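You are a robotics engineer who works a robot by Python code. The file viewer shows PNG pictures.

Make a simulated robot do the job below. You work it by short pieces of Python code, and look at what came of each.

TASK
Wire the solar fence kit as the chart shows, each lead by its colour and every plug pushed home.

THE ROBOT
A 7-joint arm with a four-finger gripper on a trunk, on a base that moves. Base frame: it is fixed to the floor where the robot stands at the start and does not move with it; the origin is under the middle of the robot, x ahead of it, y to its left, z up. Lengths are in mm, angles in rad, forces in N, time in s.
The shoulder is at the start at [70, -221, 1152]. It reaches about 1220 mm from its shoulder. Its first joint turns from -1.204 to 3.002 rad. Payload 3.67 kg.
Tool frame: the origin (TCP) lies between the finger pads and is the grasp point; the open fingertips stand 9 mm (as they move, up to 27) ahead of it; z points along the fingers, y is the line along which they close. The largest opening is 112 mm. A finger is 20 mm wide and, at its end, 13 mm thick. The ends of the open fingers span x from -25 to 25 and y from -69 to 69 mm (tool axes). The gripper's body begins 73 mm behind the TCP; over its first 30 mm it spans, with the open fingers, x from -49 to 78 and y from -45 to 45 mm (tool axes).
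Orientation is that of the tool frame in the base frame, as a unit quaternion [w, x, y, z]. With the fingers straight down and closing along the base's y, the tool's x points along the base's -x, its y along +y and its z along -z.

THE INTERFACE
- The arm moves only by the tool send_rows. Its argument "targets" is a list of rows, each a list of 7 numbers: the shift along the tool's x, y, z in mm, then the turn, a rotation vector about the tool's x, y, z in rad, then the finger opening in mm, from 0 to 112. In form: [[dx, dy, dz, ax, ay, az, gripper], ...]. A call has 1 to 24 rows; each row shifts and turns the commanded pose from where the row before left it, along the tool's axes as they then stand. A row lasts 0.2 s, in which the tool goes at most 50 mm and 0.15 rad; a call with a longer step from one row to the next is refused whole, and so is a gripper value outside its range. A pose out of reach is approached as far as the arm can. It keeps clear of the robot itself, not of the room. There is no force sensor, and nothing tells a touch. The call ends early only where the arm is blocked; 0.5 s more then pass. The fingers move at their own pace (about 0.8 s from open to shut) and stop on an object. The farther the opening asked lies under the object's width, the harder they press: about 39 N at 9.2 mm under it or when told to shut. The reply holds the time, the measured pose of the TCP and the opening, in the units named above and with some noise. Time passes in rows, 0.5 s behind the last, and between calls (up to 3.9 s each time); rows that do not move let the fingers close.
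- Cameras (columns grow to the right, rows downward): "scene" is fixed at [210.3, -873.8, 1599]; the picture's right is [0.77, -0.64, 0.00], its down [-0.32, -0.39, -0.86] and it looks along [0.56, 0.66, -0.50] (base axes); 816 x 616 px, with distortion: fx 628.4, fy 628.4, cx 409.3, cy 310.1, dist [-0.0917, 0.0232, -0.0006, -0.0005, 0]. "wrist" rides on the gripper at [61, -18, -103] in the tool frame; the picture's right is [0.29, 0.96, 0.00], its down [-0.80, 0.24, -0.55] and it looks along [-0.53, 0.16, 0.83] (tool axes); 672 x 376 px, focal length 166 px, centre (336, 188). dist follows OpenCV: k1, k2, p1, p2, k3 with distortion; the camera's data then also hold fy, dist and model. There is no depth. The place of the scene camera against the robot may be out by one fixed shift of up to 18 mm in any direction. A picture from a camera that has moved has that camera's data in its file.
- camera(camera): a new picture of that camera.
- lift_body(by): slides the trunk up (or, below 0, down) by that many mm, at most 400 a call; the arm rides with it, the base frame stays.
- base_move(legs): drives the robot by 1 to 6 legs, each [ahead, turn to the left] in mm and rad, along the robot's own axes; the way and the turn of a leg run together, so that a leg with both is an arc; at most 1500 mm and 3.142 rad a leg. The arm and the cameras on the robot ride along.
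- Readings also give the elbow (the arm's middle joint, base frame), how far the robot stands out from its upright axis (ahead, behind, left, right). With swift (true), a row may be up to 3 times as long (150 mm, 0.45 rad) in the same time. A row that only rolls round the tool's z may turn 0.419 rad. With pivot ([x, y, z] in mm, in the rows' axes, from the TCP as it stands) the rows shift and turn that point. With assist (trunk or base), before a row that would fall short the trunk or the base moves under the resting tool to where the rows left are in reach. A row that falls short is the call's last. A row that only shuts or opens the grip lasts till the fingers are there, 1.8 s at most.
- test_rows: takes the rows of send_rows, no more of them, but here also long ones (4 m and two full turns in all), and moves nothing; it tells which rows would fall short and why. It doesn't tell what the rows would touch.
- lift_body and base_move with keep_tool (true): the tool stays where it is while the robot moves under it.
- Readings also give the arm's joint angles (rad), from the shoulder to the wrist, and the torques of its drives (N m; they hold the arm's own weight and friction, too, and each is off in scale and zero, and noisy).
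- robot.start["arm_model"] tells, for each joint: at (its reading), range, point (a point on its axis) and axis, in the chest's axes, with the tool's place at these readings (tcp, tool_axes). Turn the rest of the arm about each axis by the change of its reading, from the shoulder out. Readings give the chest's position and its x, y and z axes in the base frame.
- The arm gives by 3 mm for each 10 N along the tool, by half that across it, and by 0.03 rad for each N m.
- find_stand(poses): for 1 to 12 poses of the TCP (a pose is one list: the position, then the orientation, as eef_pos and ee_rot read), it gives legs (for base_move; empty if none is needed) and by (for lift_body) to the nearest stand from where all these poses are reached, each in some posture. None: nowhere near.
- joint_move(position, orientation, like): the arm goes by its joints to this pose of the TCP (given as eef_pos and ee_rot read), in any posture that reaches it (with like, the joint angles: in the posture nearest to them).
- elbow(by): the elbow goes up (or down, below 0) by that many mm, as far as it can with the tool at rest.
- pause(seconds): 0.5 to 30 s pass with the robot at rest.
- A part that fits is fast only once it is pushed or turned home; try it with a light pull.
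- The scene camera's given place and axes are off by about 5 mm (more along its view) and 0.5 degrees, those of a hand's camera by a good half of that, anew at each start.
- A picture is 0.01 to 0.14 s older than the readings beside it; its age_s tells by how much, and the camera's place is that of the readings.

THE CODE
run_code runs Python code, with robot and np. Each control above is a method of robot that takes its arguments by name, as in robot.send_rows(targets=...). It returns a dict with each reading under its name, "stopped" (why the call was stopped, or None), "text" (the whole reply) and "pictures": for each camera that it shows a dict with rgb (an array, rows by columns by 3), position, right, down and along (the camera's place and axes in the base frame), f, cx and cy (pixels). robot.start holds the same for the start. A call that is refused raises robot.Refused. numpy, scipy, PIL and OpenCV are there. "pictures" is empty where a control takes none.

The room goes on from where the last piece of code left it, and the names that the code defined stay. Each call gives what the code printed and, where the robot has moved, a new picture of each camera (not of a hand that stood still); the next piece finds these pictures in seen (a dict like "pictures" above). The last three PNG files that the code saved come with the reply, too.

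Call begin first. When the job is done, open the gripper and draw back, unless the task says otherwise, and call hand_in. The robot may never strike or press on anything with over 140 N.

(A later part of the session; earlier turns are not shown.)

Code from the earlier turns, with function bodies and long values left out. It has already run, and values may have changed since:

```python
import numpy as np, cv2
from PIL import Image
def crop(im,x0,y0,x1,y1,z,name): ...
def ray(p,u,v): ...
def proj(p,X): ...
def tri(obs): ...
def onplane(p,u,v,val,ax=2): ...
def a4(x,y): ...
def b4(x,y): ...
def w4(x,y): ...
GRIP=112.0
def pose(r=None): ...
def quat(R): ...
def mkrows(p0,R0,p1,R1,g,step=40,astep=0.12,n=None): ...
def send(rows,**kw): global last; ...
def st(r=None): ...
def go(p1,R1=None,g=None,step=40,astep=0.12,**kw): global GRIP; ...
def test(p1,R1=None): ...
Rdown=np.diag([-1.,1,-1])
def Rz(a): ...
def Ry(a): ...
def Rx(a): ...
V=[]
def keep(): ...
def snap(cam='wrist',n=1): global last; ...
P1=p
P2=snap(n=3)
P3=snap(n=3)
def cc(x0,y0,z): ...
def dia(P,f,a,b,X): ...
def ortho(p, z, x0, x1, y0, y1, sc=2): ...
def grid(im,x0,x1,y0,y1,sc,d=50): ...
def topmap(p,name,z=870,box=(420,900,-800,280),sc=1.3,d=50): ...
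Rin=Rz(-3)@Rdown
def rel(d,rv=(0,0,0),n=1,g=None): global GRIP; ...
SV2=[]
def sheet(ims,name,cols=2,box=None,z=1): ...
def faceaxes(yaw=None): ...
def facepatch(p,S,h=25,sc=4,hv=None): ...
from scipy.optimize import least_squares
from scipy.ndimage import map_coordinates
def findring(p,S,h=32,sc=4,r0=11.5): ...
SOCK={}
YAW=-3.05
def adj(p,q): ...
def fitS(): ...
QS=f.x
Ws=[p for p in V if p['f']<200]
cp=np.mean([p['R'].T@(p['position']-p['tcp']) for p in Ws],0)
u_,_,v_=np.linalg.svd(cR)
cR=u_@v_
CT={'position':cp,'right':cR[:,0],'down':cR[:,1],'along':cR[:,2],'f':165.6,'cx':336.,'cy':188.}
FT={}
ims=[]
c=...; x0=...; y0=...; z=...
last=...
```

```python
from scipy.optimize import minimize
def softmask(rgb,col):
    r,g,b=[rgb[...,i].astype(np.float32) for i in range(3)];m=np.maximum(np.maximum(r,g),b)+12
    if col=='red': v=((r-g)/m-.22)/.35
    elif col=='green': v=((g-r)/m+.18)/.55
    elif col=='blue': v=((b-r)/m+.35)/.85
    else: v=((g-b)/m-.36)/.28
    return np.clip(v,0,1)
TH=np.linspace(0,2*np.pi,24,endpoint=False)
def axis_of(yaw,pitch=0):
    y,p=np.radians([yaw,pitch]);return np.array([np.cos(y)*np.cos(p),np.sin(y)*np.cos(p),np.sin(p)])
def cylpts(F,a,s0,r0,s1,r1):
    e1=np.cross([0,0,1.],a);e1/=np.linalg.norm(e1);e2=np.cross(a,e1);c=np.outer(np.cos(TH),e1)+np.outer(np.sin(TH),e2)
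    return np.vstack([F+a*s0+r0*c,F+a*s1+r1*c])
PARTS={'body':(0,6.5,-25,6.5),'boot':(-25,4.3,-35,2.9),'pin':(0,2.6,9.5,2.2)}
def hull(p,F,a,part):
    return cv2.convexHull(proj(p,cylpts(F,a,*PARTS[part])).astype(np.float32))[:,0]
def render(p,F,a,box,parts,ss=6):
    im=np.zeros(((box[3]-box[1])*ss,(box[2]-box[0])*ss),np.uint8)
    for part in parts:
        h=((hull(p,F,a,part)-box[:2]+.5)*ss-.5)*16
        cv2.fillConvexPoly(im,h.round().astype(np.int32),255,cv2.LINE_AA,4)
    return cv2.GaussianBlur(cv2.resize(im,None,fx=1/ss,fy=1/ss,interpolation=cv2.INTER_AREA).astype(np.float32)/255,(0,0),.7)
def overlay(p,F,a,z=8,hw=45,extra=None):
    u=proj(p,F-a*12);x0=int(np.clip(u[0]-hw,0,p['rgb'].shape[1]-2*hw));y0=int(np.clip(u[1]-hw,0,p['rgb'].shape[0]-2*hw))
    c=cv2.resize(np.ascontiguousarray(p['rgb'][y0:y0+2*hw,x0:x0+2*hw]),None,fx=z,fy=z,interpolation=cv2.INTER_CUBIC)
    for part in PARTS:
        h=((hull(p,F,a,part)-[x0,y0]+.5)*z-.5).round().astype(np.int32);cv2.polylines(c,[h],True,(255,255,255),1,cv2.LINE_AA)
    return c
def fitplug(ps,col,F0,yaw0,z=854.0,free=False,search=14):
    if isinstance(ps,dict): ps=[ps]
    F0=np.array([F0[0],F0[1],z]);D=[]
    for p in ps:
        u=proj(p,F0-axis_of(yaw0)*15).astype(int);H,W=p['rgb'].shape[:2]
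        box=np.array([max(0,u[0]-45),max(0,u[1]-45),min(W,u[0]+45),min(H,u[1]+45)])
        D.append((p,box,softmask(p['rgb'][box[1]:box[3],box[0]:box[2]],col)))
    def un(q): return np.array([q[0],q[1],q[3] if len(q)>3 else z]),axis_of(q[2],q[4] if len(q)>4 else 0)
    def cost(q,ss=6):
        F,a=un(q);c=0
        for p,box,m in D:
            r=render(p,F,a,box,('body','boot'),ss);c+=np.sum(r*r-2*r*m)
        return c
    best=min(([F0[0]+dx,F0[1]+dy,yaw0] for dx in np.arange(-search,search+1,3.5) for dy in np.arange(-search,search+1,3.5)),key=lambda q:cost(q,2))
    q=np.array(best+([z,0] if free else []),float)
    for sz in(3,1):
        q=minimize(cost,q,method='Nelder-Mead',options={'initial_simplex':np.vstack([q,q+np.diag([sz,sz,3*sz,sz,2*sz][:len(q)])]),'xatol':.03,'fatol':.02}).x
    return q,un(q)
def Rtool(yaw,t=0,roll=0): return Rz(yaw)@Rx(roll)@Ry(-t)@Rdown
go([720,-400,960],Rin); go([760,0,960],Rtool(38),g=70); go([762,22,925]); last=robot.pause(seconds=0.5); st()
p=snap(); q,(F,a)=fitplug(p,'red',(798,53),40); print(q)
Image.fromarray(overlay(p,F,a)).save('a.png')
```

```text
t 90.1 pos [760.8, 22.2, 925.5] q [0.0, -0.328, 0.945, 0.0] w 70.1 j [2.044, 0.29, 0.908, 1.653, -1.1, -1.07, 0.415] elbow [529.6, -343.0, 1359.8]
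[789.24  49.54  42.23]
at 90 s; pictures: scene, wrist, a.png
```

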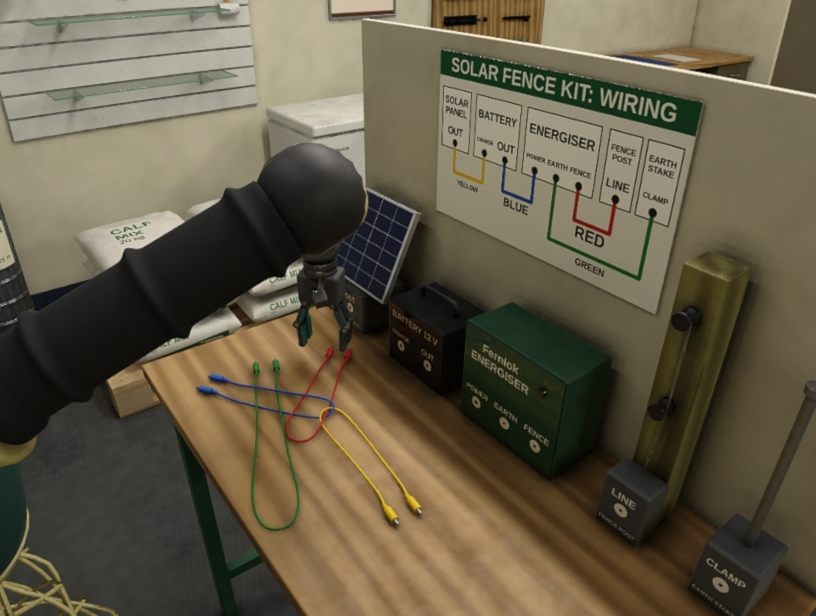

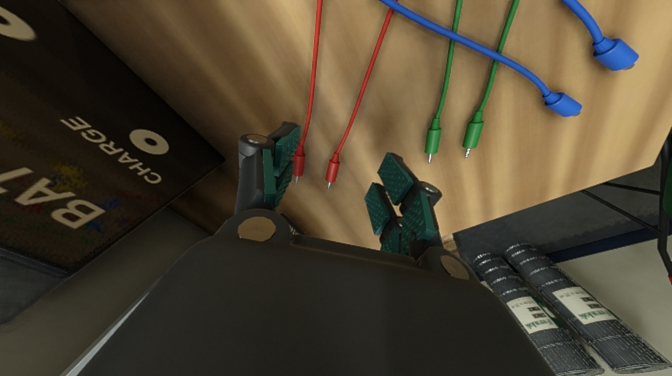

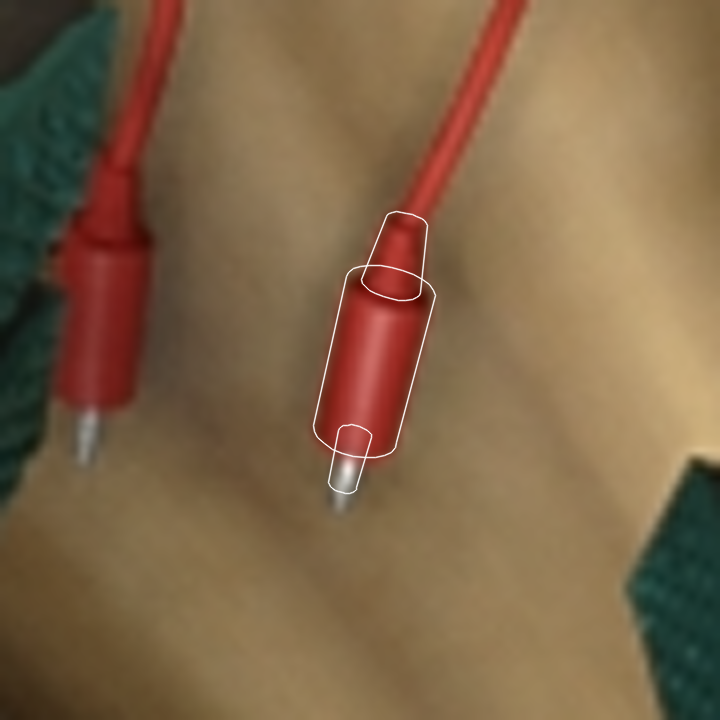

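```python
PARTS={'body':(0,6.5,-24.5,6.5),'boot':(-24.5,4.3,-34.5,2.9),'pin':(0,2.6,12,1.8)}
DOFF=np.array([0,0,-2.8]); ZT=850.5; ZP=856.8
_snap=snap
def snap(cam='wrist'):
    p=_snap(cam)
    if cam=='wrist':
        p['raw']=p['position'].copy()
        Rc=np.stack([p['right'],p['down'],p['along']],1);p['Rt']=Rc@cR.T
        p['position']=p['position']+p['Rt']@DOFF
        p['Pt']=p['position']-p['Rt']@(cp+DOFF)
    else:
        q=adj(p,QS);q['position']=q['position']+[-1.4,0,2.8];p.update(q)
    return p
for k in SOCK: SOCK[k]=SOCK[k]+[-1.4,0,2.8]
def look(cam='wrist'):
    global last
    last=robot.pause(seconds=0.5);return snap(cam)
def graspPose(F,yaw,t,pp,dz=0):
    a=axis_of(yaw);tr=np.radians(t)
    P=np.array([F[0],F[1],0])-a*(25*np.cos(tr)+27*np.sin(tr)+pp);P[2]=ZT+25*np.sin(tr)+27*np.cos(tr)+dz
    return P,Rtool(yaw,t)
def goc(p,P,R=None,g=None,step=40,astep=.12):
    # move, taking the present pose as the mean of the two noisy readings
    global GRIP
    if g is not None: GRIP=g
    if R is None: R=p['Rt']
    return send(mkrows(p['Pt'],p['Rt'],np.array(P,float),R,GRIP,step,astep))
p=look();q,(F,a)=fitplug(p,'red',(789,50),42,z=ZP,search=4);print(q)
P,R=graspPose(F,q[2],5,14,dz=18);goc(p,P,R,g=27,step=15)
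p=look();q,(F,a)=fitplug(p,'red',F,q[2],z=ZP,search=4);print(q,p['Pt'],P)
o1=overlay(p,F,a)
P,R=graspPose(F,q[2],5,14,dz=3);goc(p,P,R,step=8)
p=look();q,(F,a)=fitplug(p,'red',F,q[2],z=ZP,search=4);print(q,p['Pt'],P,last['joint torques'])
sheet([o1,overlay(p,F,a)],'a.png')
```

```text
[789.09  49.58  42.62]
[788.9   49.95  42.15] [757.26  22.06 895.5 ] [758.73  21.64 897.58]
[789.05  49.36  42.4 ] [759.    21.91 883.84] [758.32  22.26 882.58] [41.4, 1.18, 10.95, -7.25, -0.01, 0.04, 0.13]
at 93 s; pictures: scene, wrist, a.png
```

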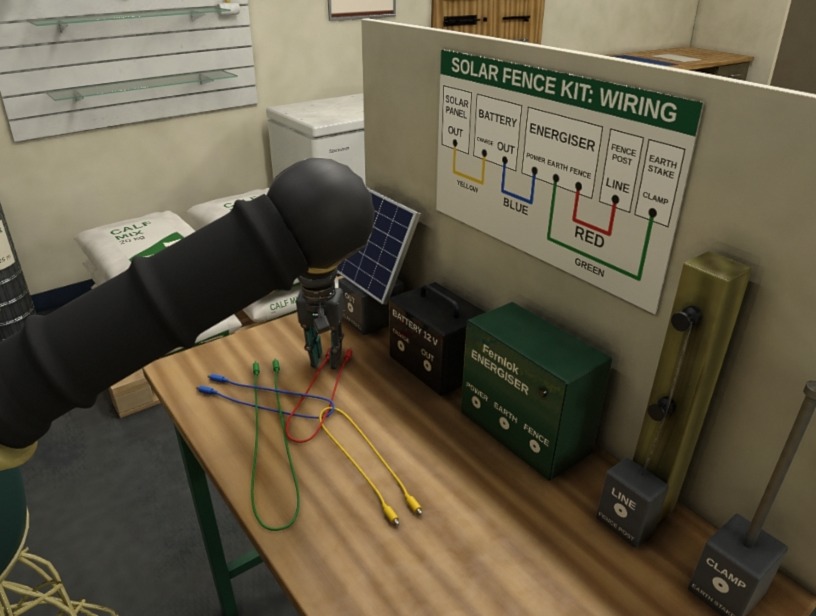

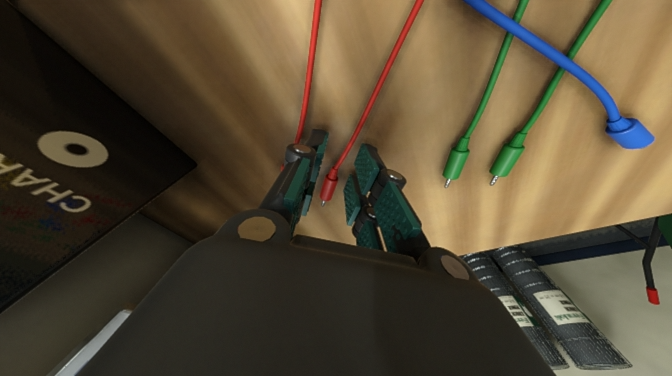

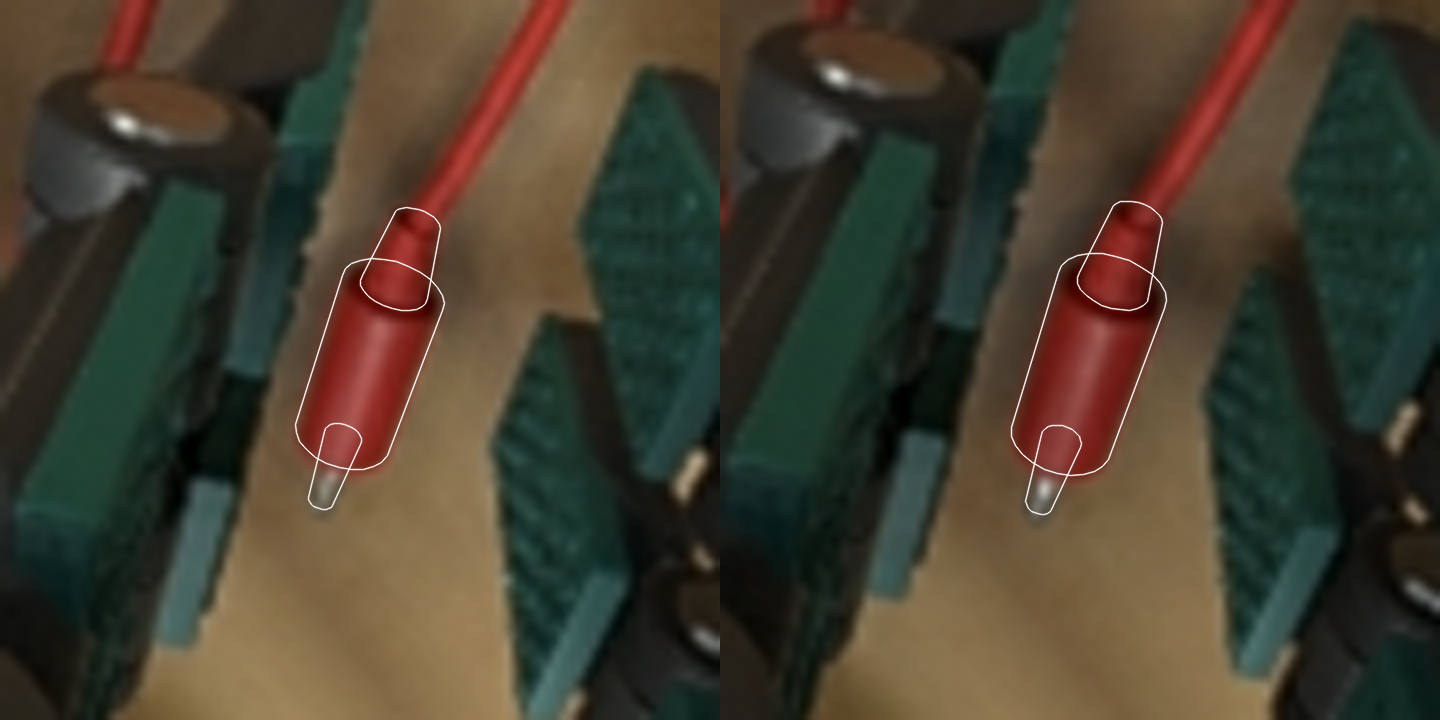

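```python
P,R=graspPose(F,q[2],5,14,dz=-0.7);goc(p,P,R,step=3);p=look();print(p['Pt'],last['eef_pos'],last['joint torques'])
rel((0,0,0),g=16,n=1);rel((0,0,0),g=4,n=2);p=look();print(p['Pt'],last['eef_pos'],last['width'],last['joint torques'])
o1=overlay(p,F,a)
Ft=p['Rt'].T@(F-p['Pt']);at=p['Rt'].T@a;print(Ft,at)
def relw(d,step=20):
    # shift along the base axes, from the commanded pose
    d=np.array(d,float);n=max(1,int(np.ceil(np.linalg.norm(d)/step)));return rel(pose()[1].T@d,n=n)
relw((0,0,30),10);p=look();print(last['width'])
sheet([o1,overlay(p,p['Pt']+p['Rt']@Ft,p['Rt']@at)],'a.png')
```

```text
[758.42  21.43 879.25] [758.0, 23.3, 880.1] [39.65, 1.26, 9.77, -6.5, 0.04, -0.09, 0.09]
[758.1   22.06 878.52] [758.5, 21.4, 879.2] 13.2 [40.94, 0.73, 11.15, -7.16, 0.04, 0.1, 0.02]
[-39.14  -0.68  25.34] [-1.    0.    0.09]
13.2
at 98 s; pictures: scene, wrist, a.png
```

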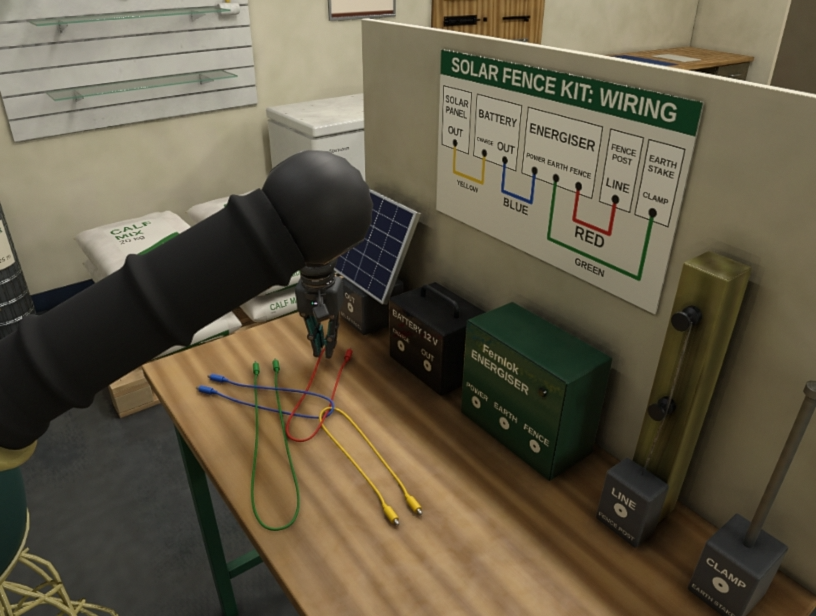

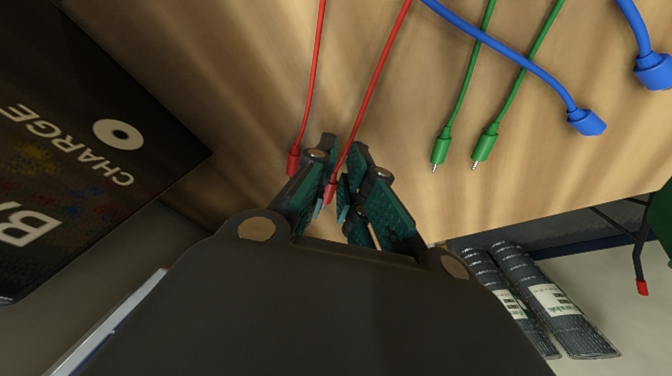

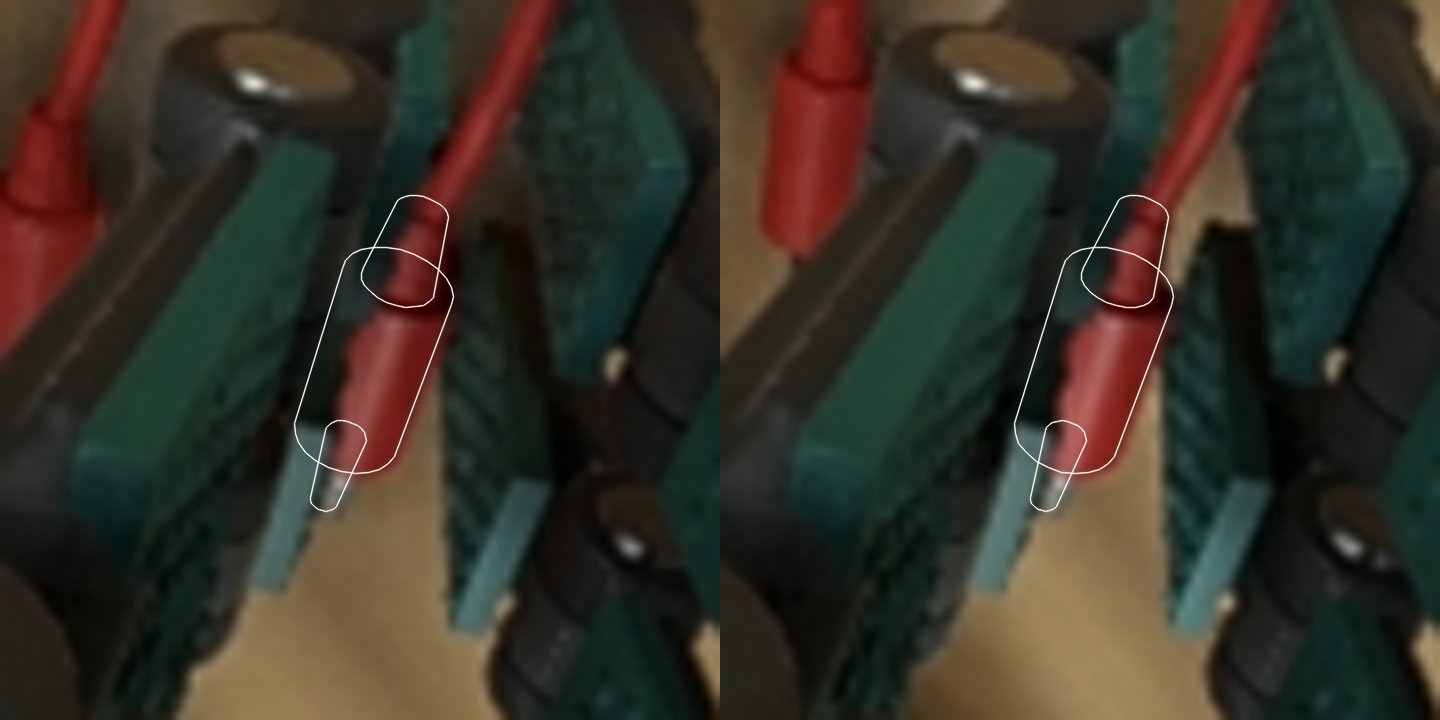

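```python
def setdown(F,yaw,t,pp,g=27,up=60):
    P,R=graspPose(F,yaw,t,pp,dz=12);p=look();goc(p,P,R,step=20,astep=.1)
    P,R=graspPose(F,yaw,t,pp,dz=1.0);p=look();goc(p,P,R,step=5)
    rel((0,0,0),g=g,n=3);relw((0,0,up),15)
P,R=graspPose((734,96),68,5,14,dz=28);goc(p,P,R,step=15,astep=.08)
setdown((734,96),68,5,14,up=90)
go([680,-300,1000],Rtool(-20),g=70);go([665,-345,930],Rtool(-98));p=look();st()
q,(F,a)=fitplug(p,'yellow',(648,-390),-98,z=ZP);print(q)
Image.fromarray(overlay(p,F,a)).save('a.png')
```

```text
t 111.4 pos [665.3, -345.6, 929.9] q [0.002, 0.755, 0.655, 0.0] w 69.6 j [2.482, 0.684, 0.279, 1.986, -1.049, -0.852, 2.358] elbow [345.9, -545.6, 1451.4]
[ 647.24 -390.92  -99.84]
at 111 s; pictures: scene, wrist, a.png
```

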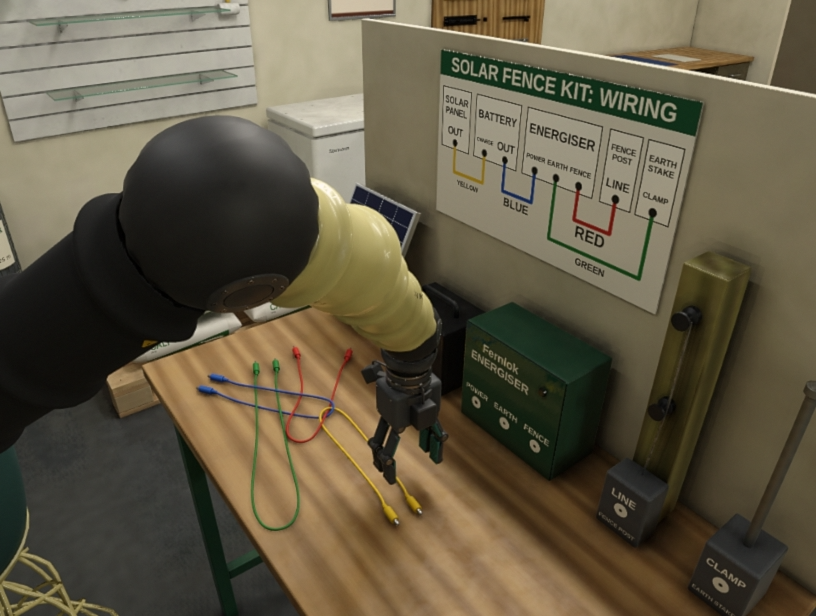

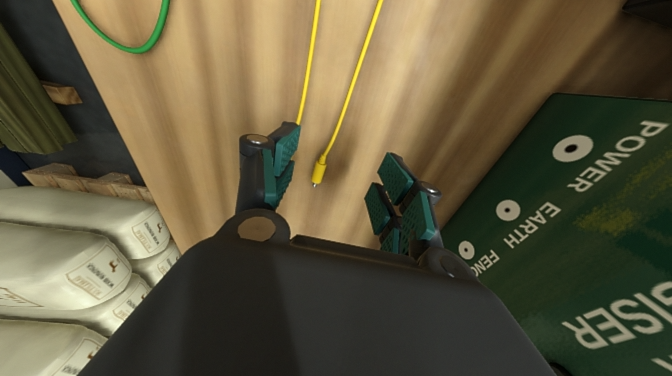

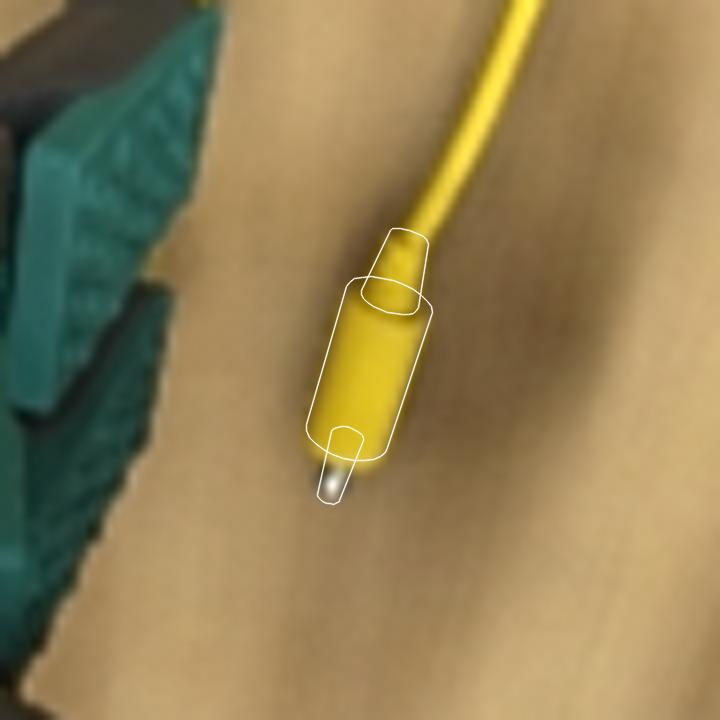

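```python
PARTS['cable']=(-34.5,2.1,-48,2.1)
def softmask(rgb,col):
    r,g,b=[rgb[...,i].astype(np.float32) for i in range(3)];m=np.maximum(np.maximum(r,g),b)+12
    if col=='red': v=((r-g)/m-.22)/.35
    elif col=='green': v=((g-r)/m+.18)/.55
    elif col=='blue': v=((b-r)/m+.35)/.85
    else: v=((g-b)/m-.38)/.32
    return np.clip(v,0,1)
def fitplug(ps,col,F0,yaw0,z=None,free=False,search=14,shape=False):
    z=ZP if z is None else z
    if isinstance(ps,dict): ps=[ps]
    F0=np.array([F0[0],F0[1],z]);D=[]
    for p in ps:
        u=proj(p,F0-axis_of(yaw0)*15).astype(int);H,W=p['rgb'].shape[:2]
        box=np.array([max(0,u[0]-45),max(0,u[1]-45),min(W,u[0]+45),min(H,u[1]+45)])
        D.append([p,box,softmask(p['rgb'][box[1]:box[3],box[0]:box[2]],col),1.])
    def un(q): return np.array([q[0],q[1],q[3] if free else z]),axis_of(q[2],q[4] if free else 0)
    def cost(q,ss=6,parts=('body','boot','cable')):
        F,a=un(q);c=0
        if shape: PARTS['body']=(0,q[-1],-q[-2],q[-1]);PARTS['boot']=(-q[-2],4.3,-q[-2]-10,2.9)
        for p,box,m,w in D:
            r=render(p,F,a,box,parts,ss);c+=np.sum(w*(r*r-2*r*m))
        return c
    ex=([z,0] if free else [])+([24.5,6.5] if shape else [])
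    q=np.array(min(([F0[0]+dx,F0[1]+dy,yaw0]+ex for dx in np.arange(-search,search+1,3.5) for dy in np.arange(-search,search+1,3.5)),key=lambda q:cost(q,2,('body','boot'))),float)
    for sz in(2,.7,.4):
        PARTS['zone']=(5,10,-33,10)
        if sz<2:
            for d in D: d[3]=render(d[0],*un(q),d[1],('zone',),2)
        q=minimize(cost,q,method='Nelder-Mead',options={'initial_simplex':np.vstack([q,q+np.diag(([sz,sz,3*sz]+([sz,2*sz] if free else [])+([sz,sz/3] if shape else [])))]),'xatol':.03,'fatol':.02}).x
    del PARTS['zone']
    return q,un(q)
def fix(p):
    p=dict(p);Rc=np.stack([p['right'],p['down'],p['along']],1);p['position']=p['position']+Rc@cR.T@DOFF;return p
for pp_ in (fix(P1),fix(P2),p):
    print(fitplug(pp_,'yellow',(648,-391),-99,search=4,shape=True)[0])
for pp_ in (fix(P1),fix(P2),fix(P3)):
    print(fitplug(pp_,'yellow',(608,-386),-99,search=4,shape=True)[0])
q,(F,a)=fitplug([fix(P1),fix(P2),p],'yellow',(648,-391),-99,search=4,shape=True,free=True);print(q)
sheet([overlay(x,F,a,z=7,hw=35) for x in (fix(P1),fix(P2),p)],'a.png',cols=3)
```

```text
[ 647.73 -391.66  -99.1    23.34    5.92]
[ 647.34 -389.55 -101.82   20.39    5.39]
[ 646.97 -391.37 -100.14   23.31    5.77]
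[ 608.93 -385.11  -99.7    24.41    6.04]
[ 608.53 -383.96 -101.35   20.87    5.99]
[ 607.72 -385.73  -98.73   23.63    5.93]
[ 647.46 -391.33  -99.75  857.51    0.06   22.98    5.76]
at 111 s; pictures: a.png
```

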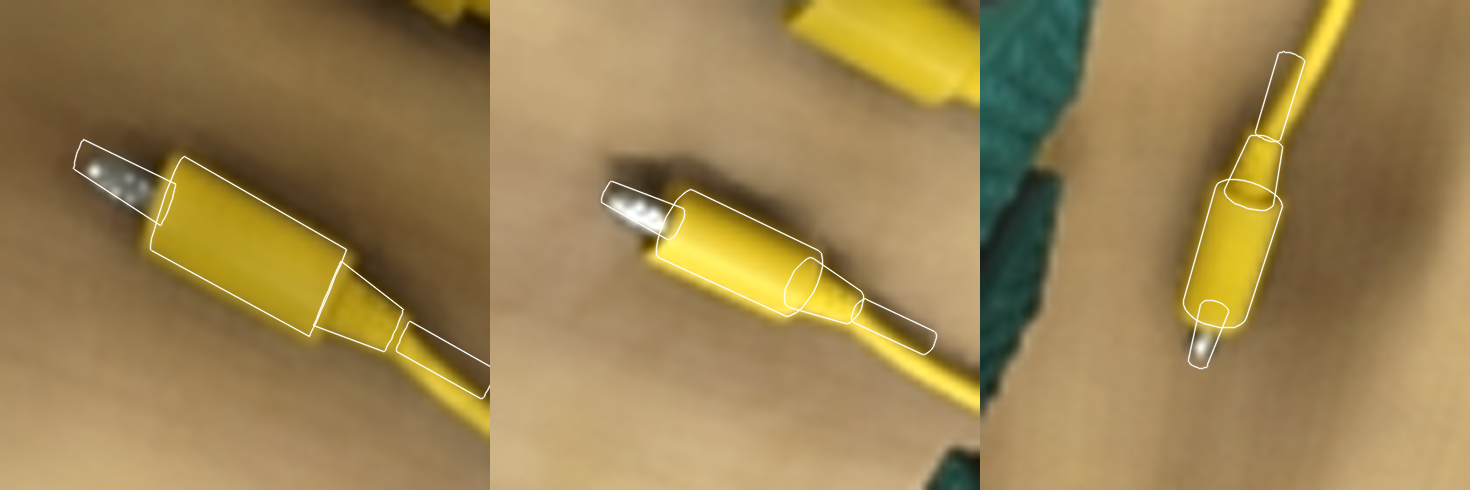

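```python
PARTS.update({'body':(0,6.5,-25,6.5),'boot':(-25,4.3,-35,2.9),'pin':(0,2.6,10,1.8),'cable':(-35,2.1,-42,2.1)})
_sm=softmask
def softmask(rgb,col):
    if col!='yellow': return _sm(rgb,col)
    r,g,b=[rgb[...,i].astype(np.float32) for i in range(3)];m=np.maximum(np.maximum(r,g),b)+12
    return np.clip(((g-b)/m-.33)/.26,0,1)
H={}
def approach(col,F,yaw,t=5,pp=14,g=27,search=4):
    os=[]
    p=look();q,(F,a)=fitplug(p,col,F,yaw,search=search);print(q)
    for dz,stp in((20,15),(4,8)):
        P,R=graspPose(F,q[2],t,pp,dz=dz);goc(p,P,R,g=g,step=stp)
        p=look();q,(F,a)=fitplug(p,col,F,q[2],search=0);print(q,p['Pt'],P);os.append(overlay(p,F,a))
    sheet(os,'a.png');H.update(col=col,F=F,yaw=q[2],t=t,pp=pp,p=p,g=g)
def grab(lift=30):
    F,yaw=H['F'],H['yaw']
    P,R=graspPose(F,yaw,H['t'],H['pp'],dz=-0.7);goc(H['p'],P,R,step=3);p=look();print(p['Pt'],last['eef_pos'],last['joint torques'])
    q,(F,a)=fitplug(p,H['col'],F,yaw,search=0);z0=[p['Pt'][2],last['eef_pos'][2]]
    F1=p['Rt'].T@(F-p['Pt'])
    rel((0,0,0),g=17,n=1);rel((0,0,0),g=3,n=2);p=look();print(p['Pt'],last['eef_pos'],last['width'],last['joint torques'])
    F2=p['Rt'].T@(F-p['Pt']);at=p['Rt'].T@a;print(F1,F2,at)
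    H['Ft']=(F1+F2)/2;H['at']=at
    o1=overlay(p,F,a)
    relw((0,0,lift),10);p=look();print(last['width']);H['held']=p
    sheet([o1,overlay(p,p['Pt']+p['Rt']@H['Ft'],p['Rt']@at)],'b.png')
approach('yellow',(647.3,-391.3),-100)
grab()
crop(H['held']['rgb'],305,160,365,235,12,'c.png')
```

```text
[ 647.05 -391.87  -99.9 ]
[ 649.01 -390.99 -100.23] [ 654.79 -350.41  900.45] [ 654.14 -351.23  899.58]
[ 647.84 -389.78 -101.82] [ 656.73 -351.04  882.9 ] [ 656.34 -350.39  883.58]
[ 655.3  -350.12  879.63] [655.7, -350.3, 878.6] [31.65, -17.25, 7.56, -7.07, 0.04, 0.04, 0.06]
[ 655.48 -349.92  879.15] [655.8, -350.7, 879.3] 12.8 [31.87, -17.21, 7.68, -7.18, -0.03, -0.18, 0.1]
[-39.66   0.49  26.67] [-39.96   0.37  26.18] [-1.    0.01  0.09]
12.8
at 119 s; pictures: scene, wrist, a.png, b.png, c.png
```

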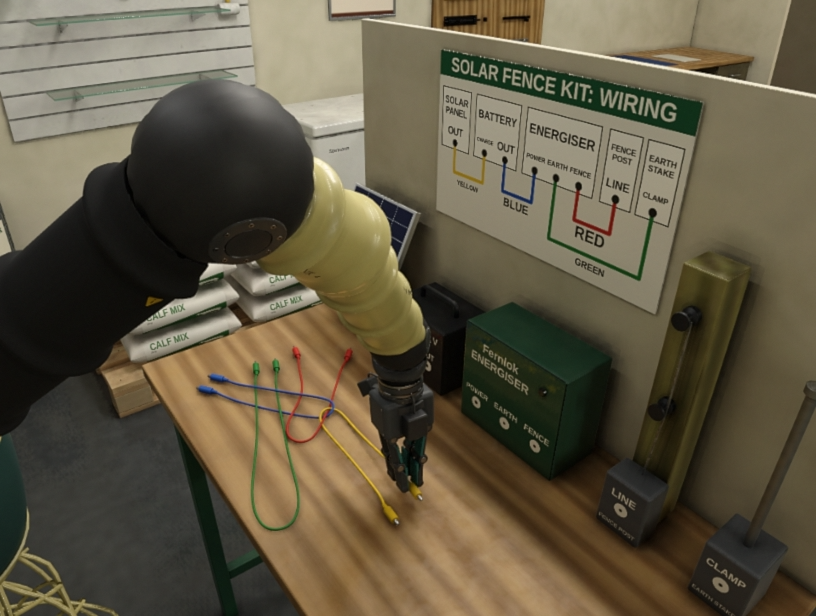

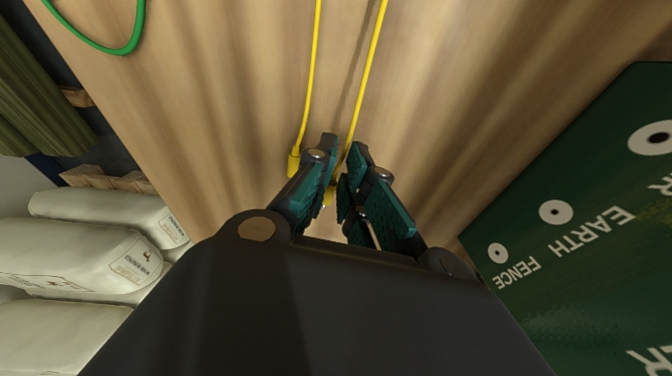

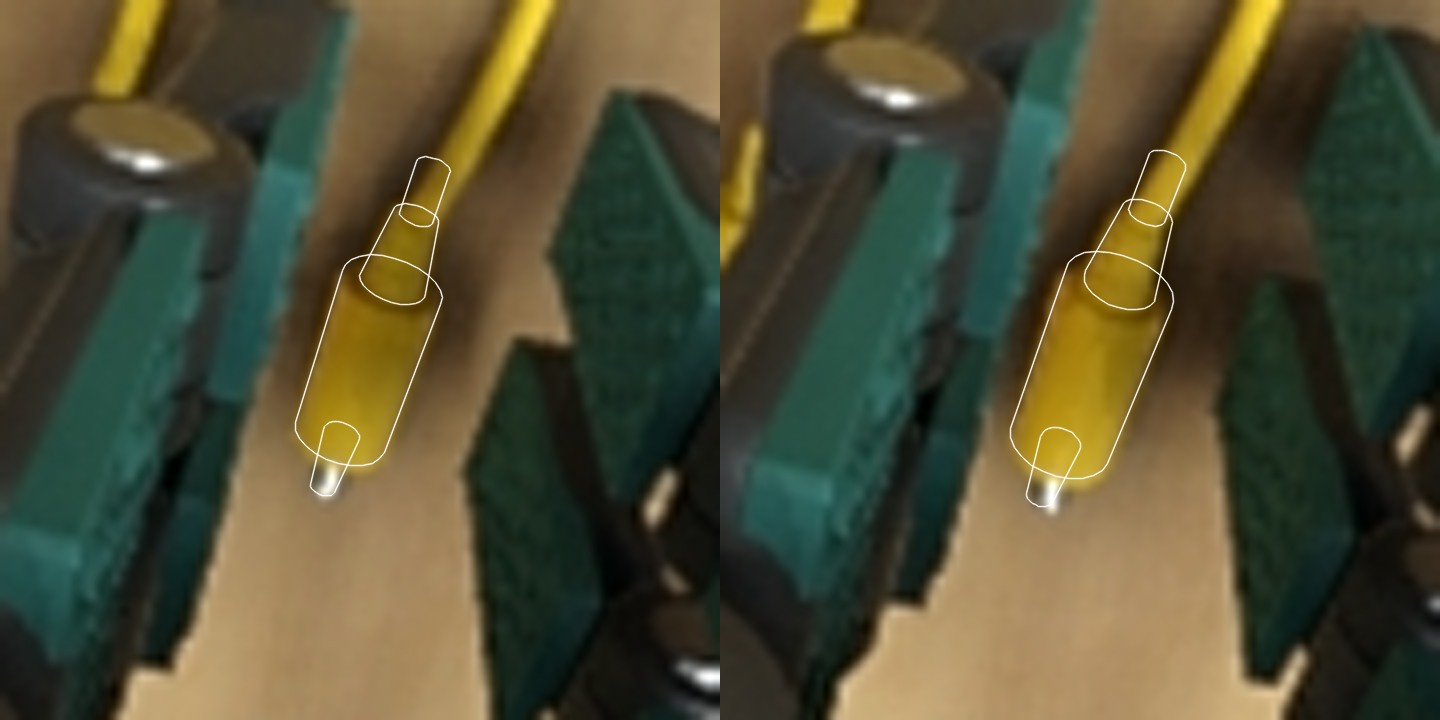

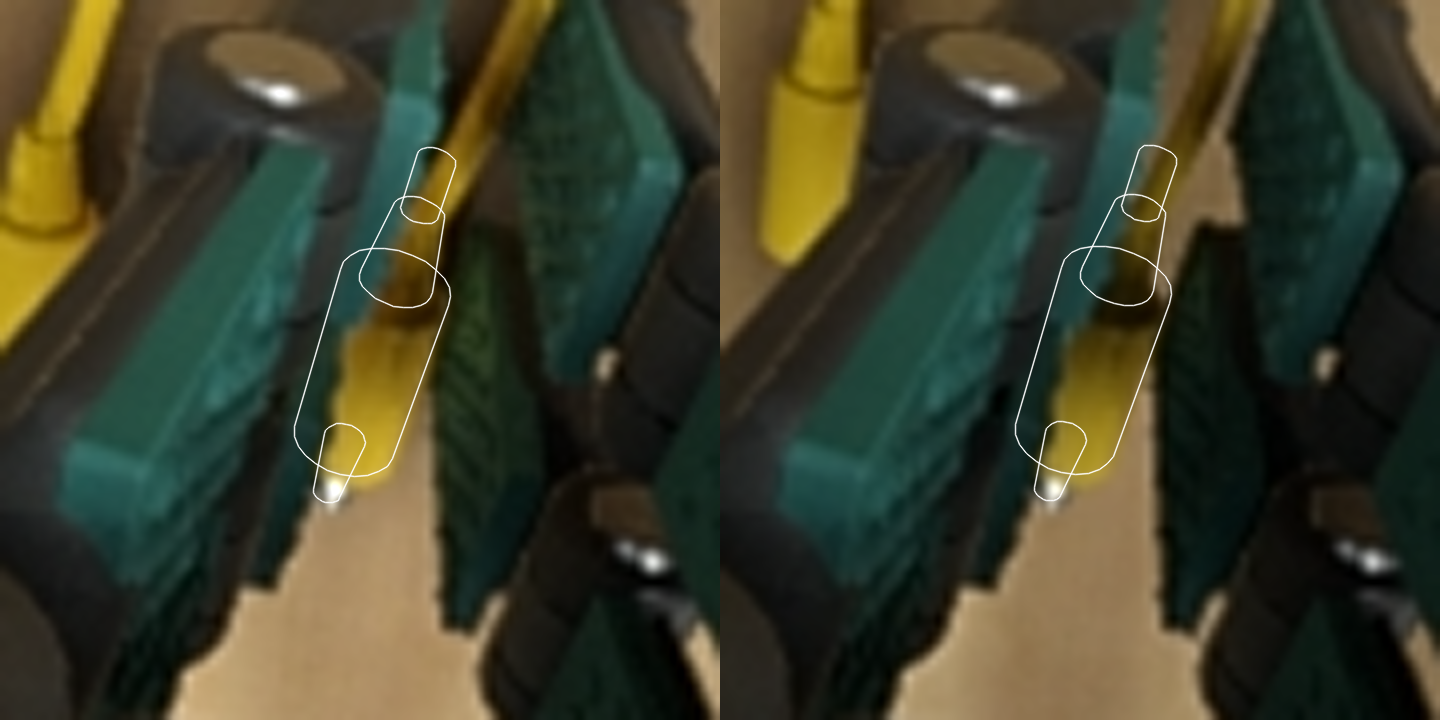

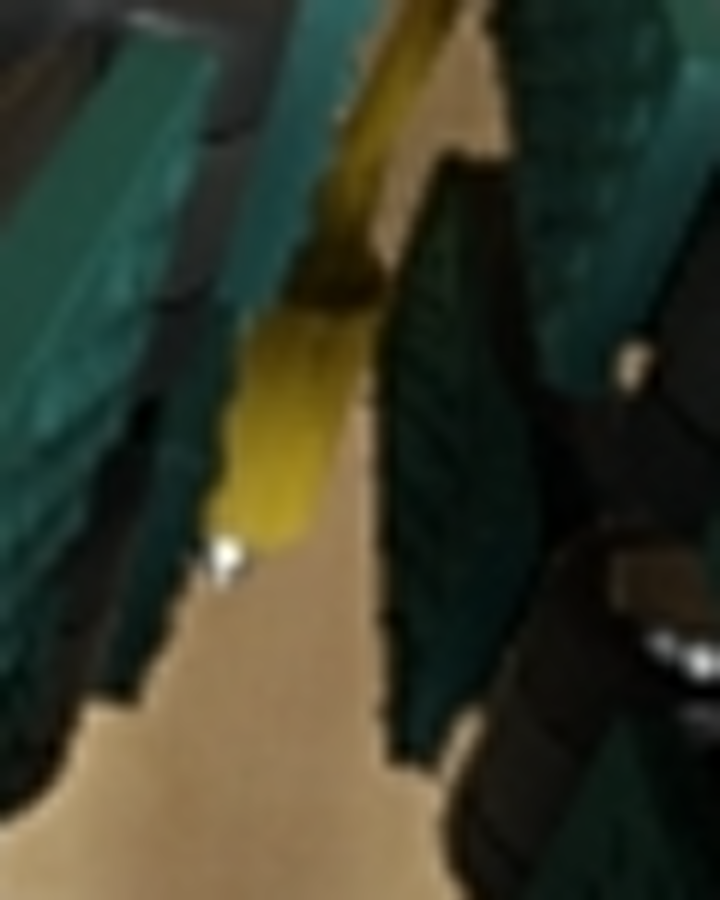

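```python
def path(wps,step=25,astep=.1,g=None):
    global GRIP
    if g is not None: GRIP=g
    p0,R0=pose();rows=[]
    for P,R in wps:
        P=np.array(P,float);rows+=mkrows(p0,R0,P,R,GRIP,step,astep);p0,R0=P,R
    return send(rows)
path([((690,-300,980),Rtool(-80,5)),((745,-200,1030),Rtool(-40,5)),((765,-90,1040),Rtool(5,5))]);st()
```

```text
t 123.7 pos [767.4, -92.0, 1039.1] q [0.044, -0.04, 0.998, 0.006] w 12.8 j [2.25, 0.476, 0.848, 1.751, -1.072, -1.103, 0.881] elbow [455.3, -433.0, 1431.2]
at 124 s; pictures: scene, wrist
```

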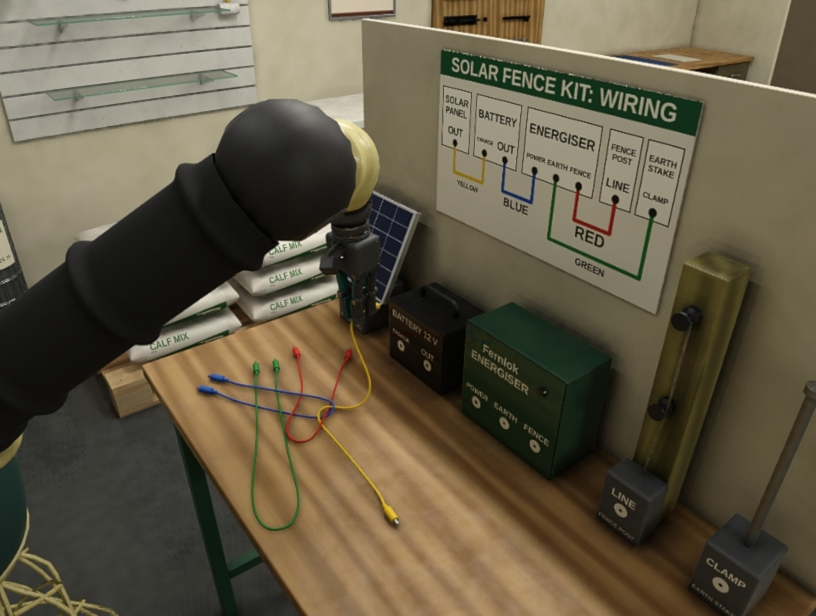

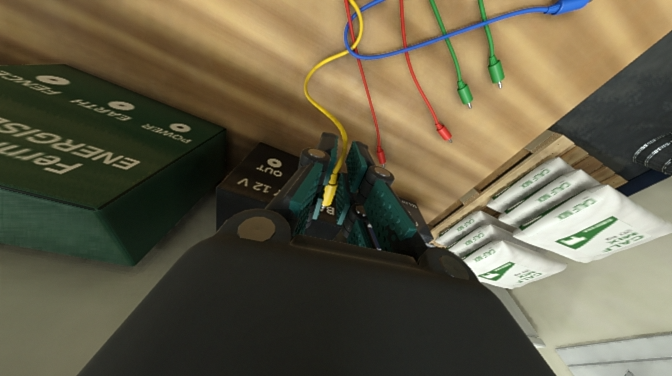

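```python
NRM,E1,E2=faceaxes()
H['Ft']=np.array([-41.3,0.5,26.3])
def inspose(k,gap,t=None,dy=0,dz=0):
    R=Rtool(YAW,H['t'] if t is None else t)
    return SOCK[k]-NRM*gap+E1*dy+E2*dz-R@H['Ft'],R
P,R=inspose('solar',32);print(P)
path([((765,10,1020),Rtool(20,5)),((780,85,970),Rtool(10,5)),(P-NRM*10+[0,0,10],R)])
p=look();goc(p,P,R,step=10);p=look();st()
def views(k,name='a.png',p=None):
    p=p or look();ps=snap('scene');out=[]
    F=p['Pt']+p['Rt']@H['Ft'];a=p['Rt']@H['at']
    for c,z,hw in((p,12,30),(ps,12,30)):
        u=proj(c,(SOCK[k]+F)/2);x0,y0=int(u[0]-hw),int(min(u[1]-hw,c['rgb'].shape[0]-2*hw))
        im=cv2.resize(np.ascontiguousarray(c['rgb'][y0:y0+2*hw,x0:x0+2*hw]),None,fx=z,fy=z,interpolation=cv2.INTER_CUBIC)
        im=(255*(im/255.)**.75).astype(np.uint8);raw=im.copy()
        T=lambda uv:((uv-[x0,y0]+.5)*z-.5).round().astype(np.int32)
        for part in('body','pin'): cv2.polylines(im,[T(hull(c,F,a,part))],True,(255,255,255),1,cv2.LINE_AA)
        for r in(11.3,3): cv2.polylines(im,[T(proj(c,SOCK[k]+r*(np.outer(np.cos(TH),E1)+np.outer(np.sin(TH),E2))))],True,(255,0,255),1,cv2.LINE_AA)
        out.append(im)
    sheet(out,name);d=F-SOCK[k];print('face-socket (n,left,up)',np.array([d@NRM,d@E1,d@E2]),'torques',last['joint torques'],'w',last['width'])
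    return p,ps
p,ps=views('solar',p=p)
```

```text
[806.56 110.   922.6 ]
t 128.4 pos [808.0, 110.3, 924.5] q [0.043, 0.029, 0.999, -0.003] w 12.8 j [2.035, 0.091, 0.869, 1.466, -1.047, -1.018, 1.143] elbow [545.2, -239.7, 1363.0]
face-socket (n,left,up) [-31.47   0.34   1.  ] torques [44.16, 6.26, 10.01, -9.9, 0.01, 0.05, 0.12] w 12.8
at 128 s; pictures: scene, wrist, a.png
```

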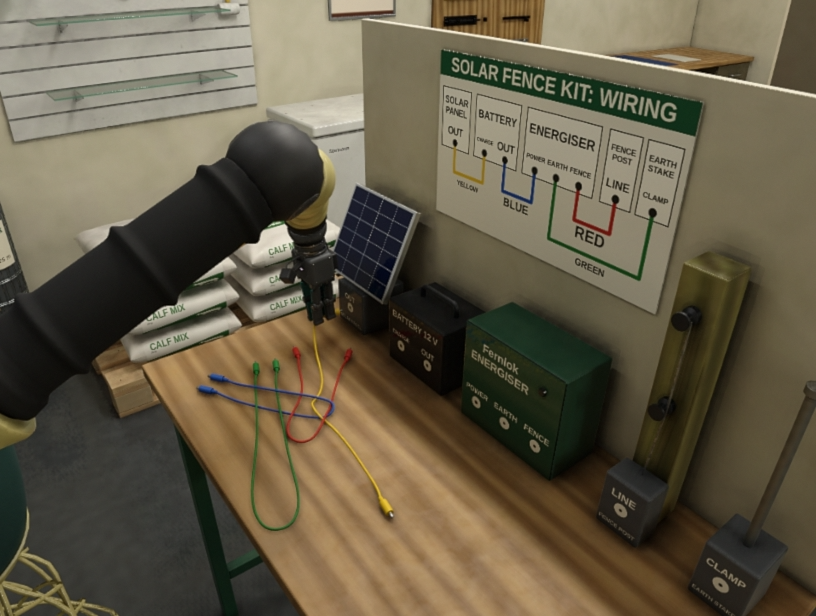

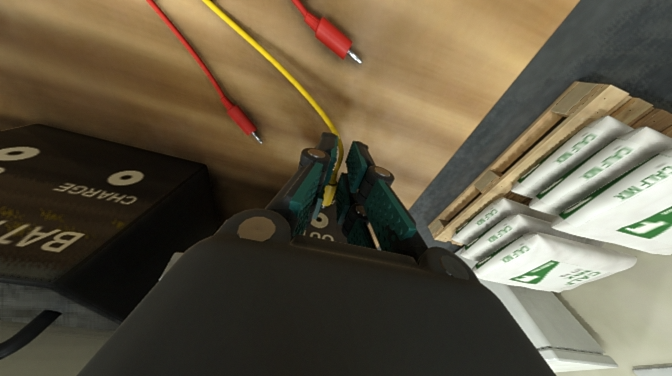

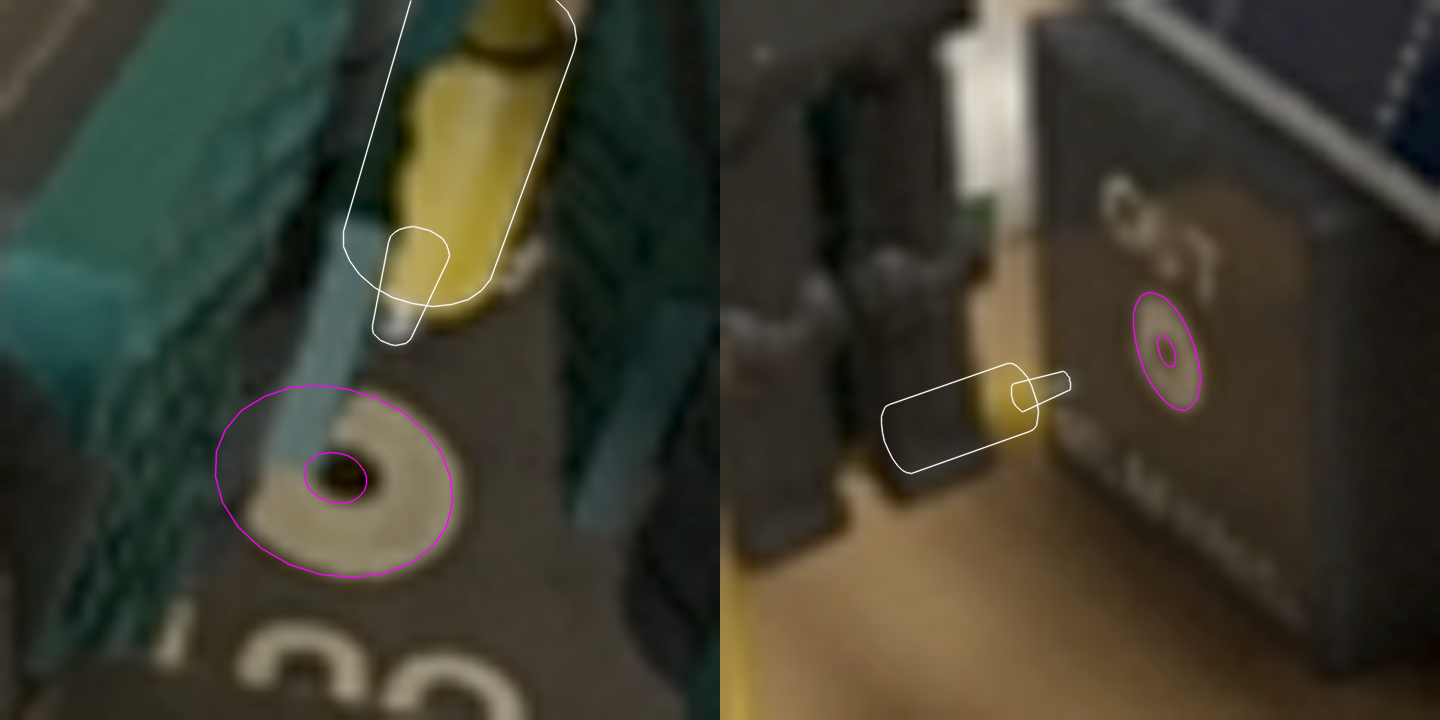

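```python
H['Ft']=np.array([-42.7,0.5,26.4])
def ringfit(p,S,ang=(-75,110),sc=5,h=20):
    # fit the ring's outer edge over the part that the left pad does not hide; angle 0 = to the left (base), 90 = up
    im=facepatch(p,S,h,sc).astype(np.float32)[...,2];c=np.array([h*sc-.5]*2)
    th=np.radians(np.linspace(*ang,50));rs=np.arange(7.5,15.5,.1);D=np.stack([-np.cos(th),-np.sin(th)],1)
    for it in range(3):
        prof=map_coordinates(im,[c[1]+np.outer(D[:,1],rs)*sc,c[0]+np.outer(D[:,0],rs)*sc],order=1)
        hi=np.median(prof[:,:8]);lo=np.median(prof[:,-8:]);ok=(prof[:,5]>lo+.7*(hi-lo))&(prof[:,-5]<lo+.3*(hi-lo))
        re=rs[np.argmax(prof<(hi+lo)/2,1)];pts=(c+D*re[:,None]*sc)[ok]
        f=least_squares(lambda q:np.hypot(*(pts-q).T)/sc-11.3,c,loss='cauchy',f_scale=.3);c=f.x
    return np.array([h-(c[0]+.5)/sc,h-(c[1]+.5)/sc]),int(ok.sum()),float(np.median(abs(f.fun)))
def offs(k,p):
    F=p['Pt']+p['Rt']@H['Ft'];d=F-SOCK[k];d=np.array([d@NRM,d@E1,d@E2])
    e=np.array(p['tcp'])+p['Rt']@H['Ft']-SOCK[k];e=np.array([e@NRM,e@E1,e@E2])
    r,n,res=ringfit(p,SOCK[k])
    # ring seen displaced by r: lateral goes straight in; vertical may be height or range (1 mm range ~ 1.2 mm height)
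    vis=d-np.array([0,r[0],r[1]])
    print('cam',d,'eef',e,'ring',r,n,round(res,2),'vis',vis);return d,e,vis
def reln(d,step=10):
    return relw(NRM*d[0]+E1*d[1]+E2*d[2],step)
d,e,vis=offs('solar',p)
reln((-14-d[0],-vis[1],-(d[2]+e[2]+vis[2])/3),6)
p,ps=views('solar');d,e,vis=offs('solar',p)
```

```text
cam [-30.06   0.33   1.02] eef [-29.25   0.12   1.78] ring [ 0.95 -0.29] 50 0.07 vis [-30.06  -0.62   1.3 ]
face-socket (n,left,up) [-14.07   1.5   -0.05] torques [43.85, 7.46, 9.94, -9.85, -0.06, 0.09, 0.1] w 12.8
cam [-14.07   1.5   -0.05] eef [-13.59   0.01  -0.36] ring [ 1.75 -0.28] 45 0.12 vis [-14.07  -0.25   0.23]
at 130 s; pictures: scene, wrist, a.png
```

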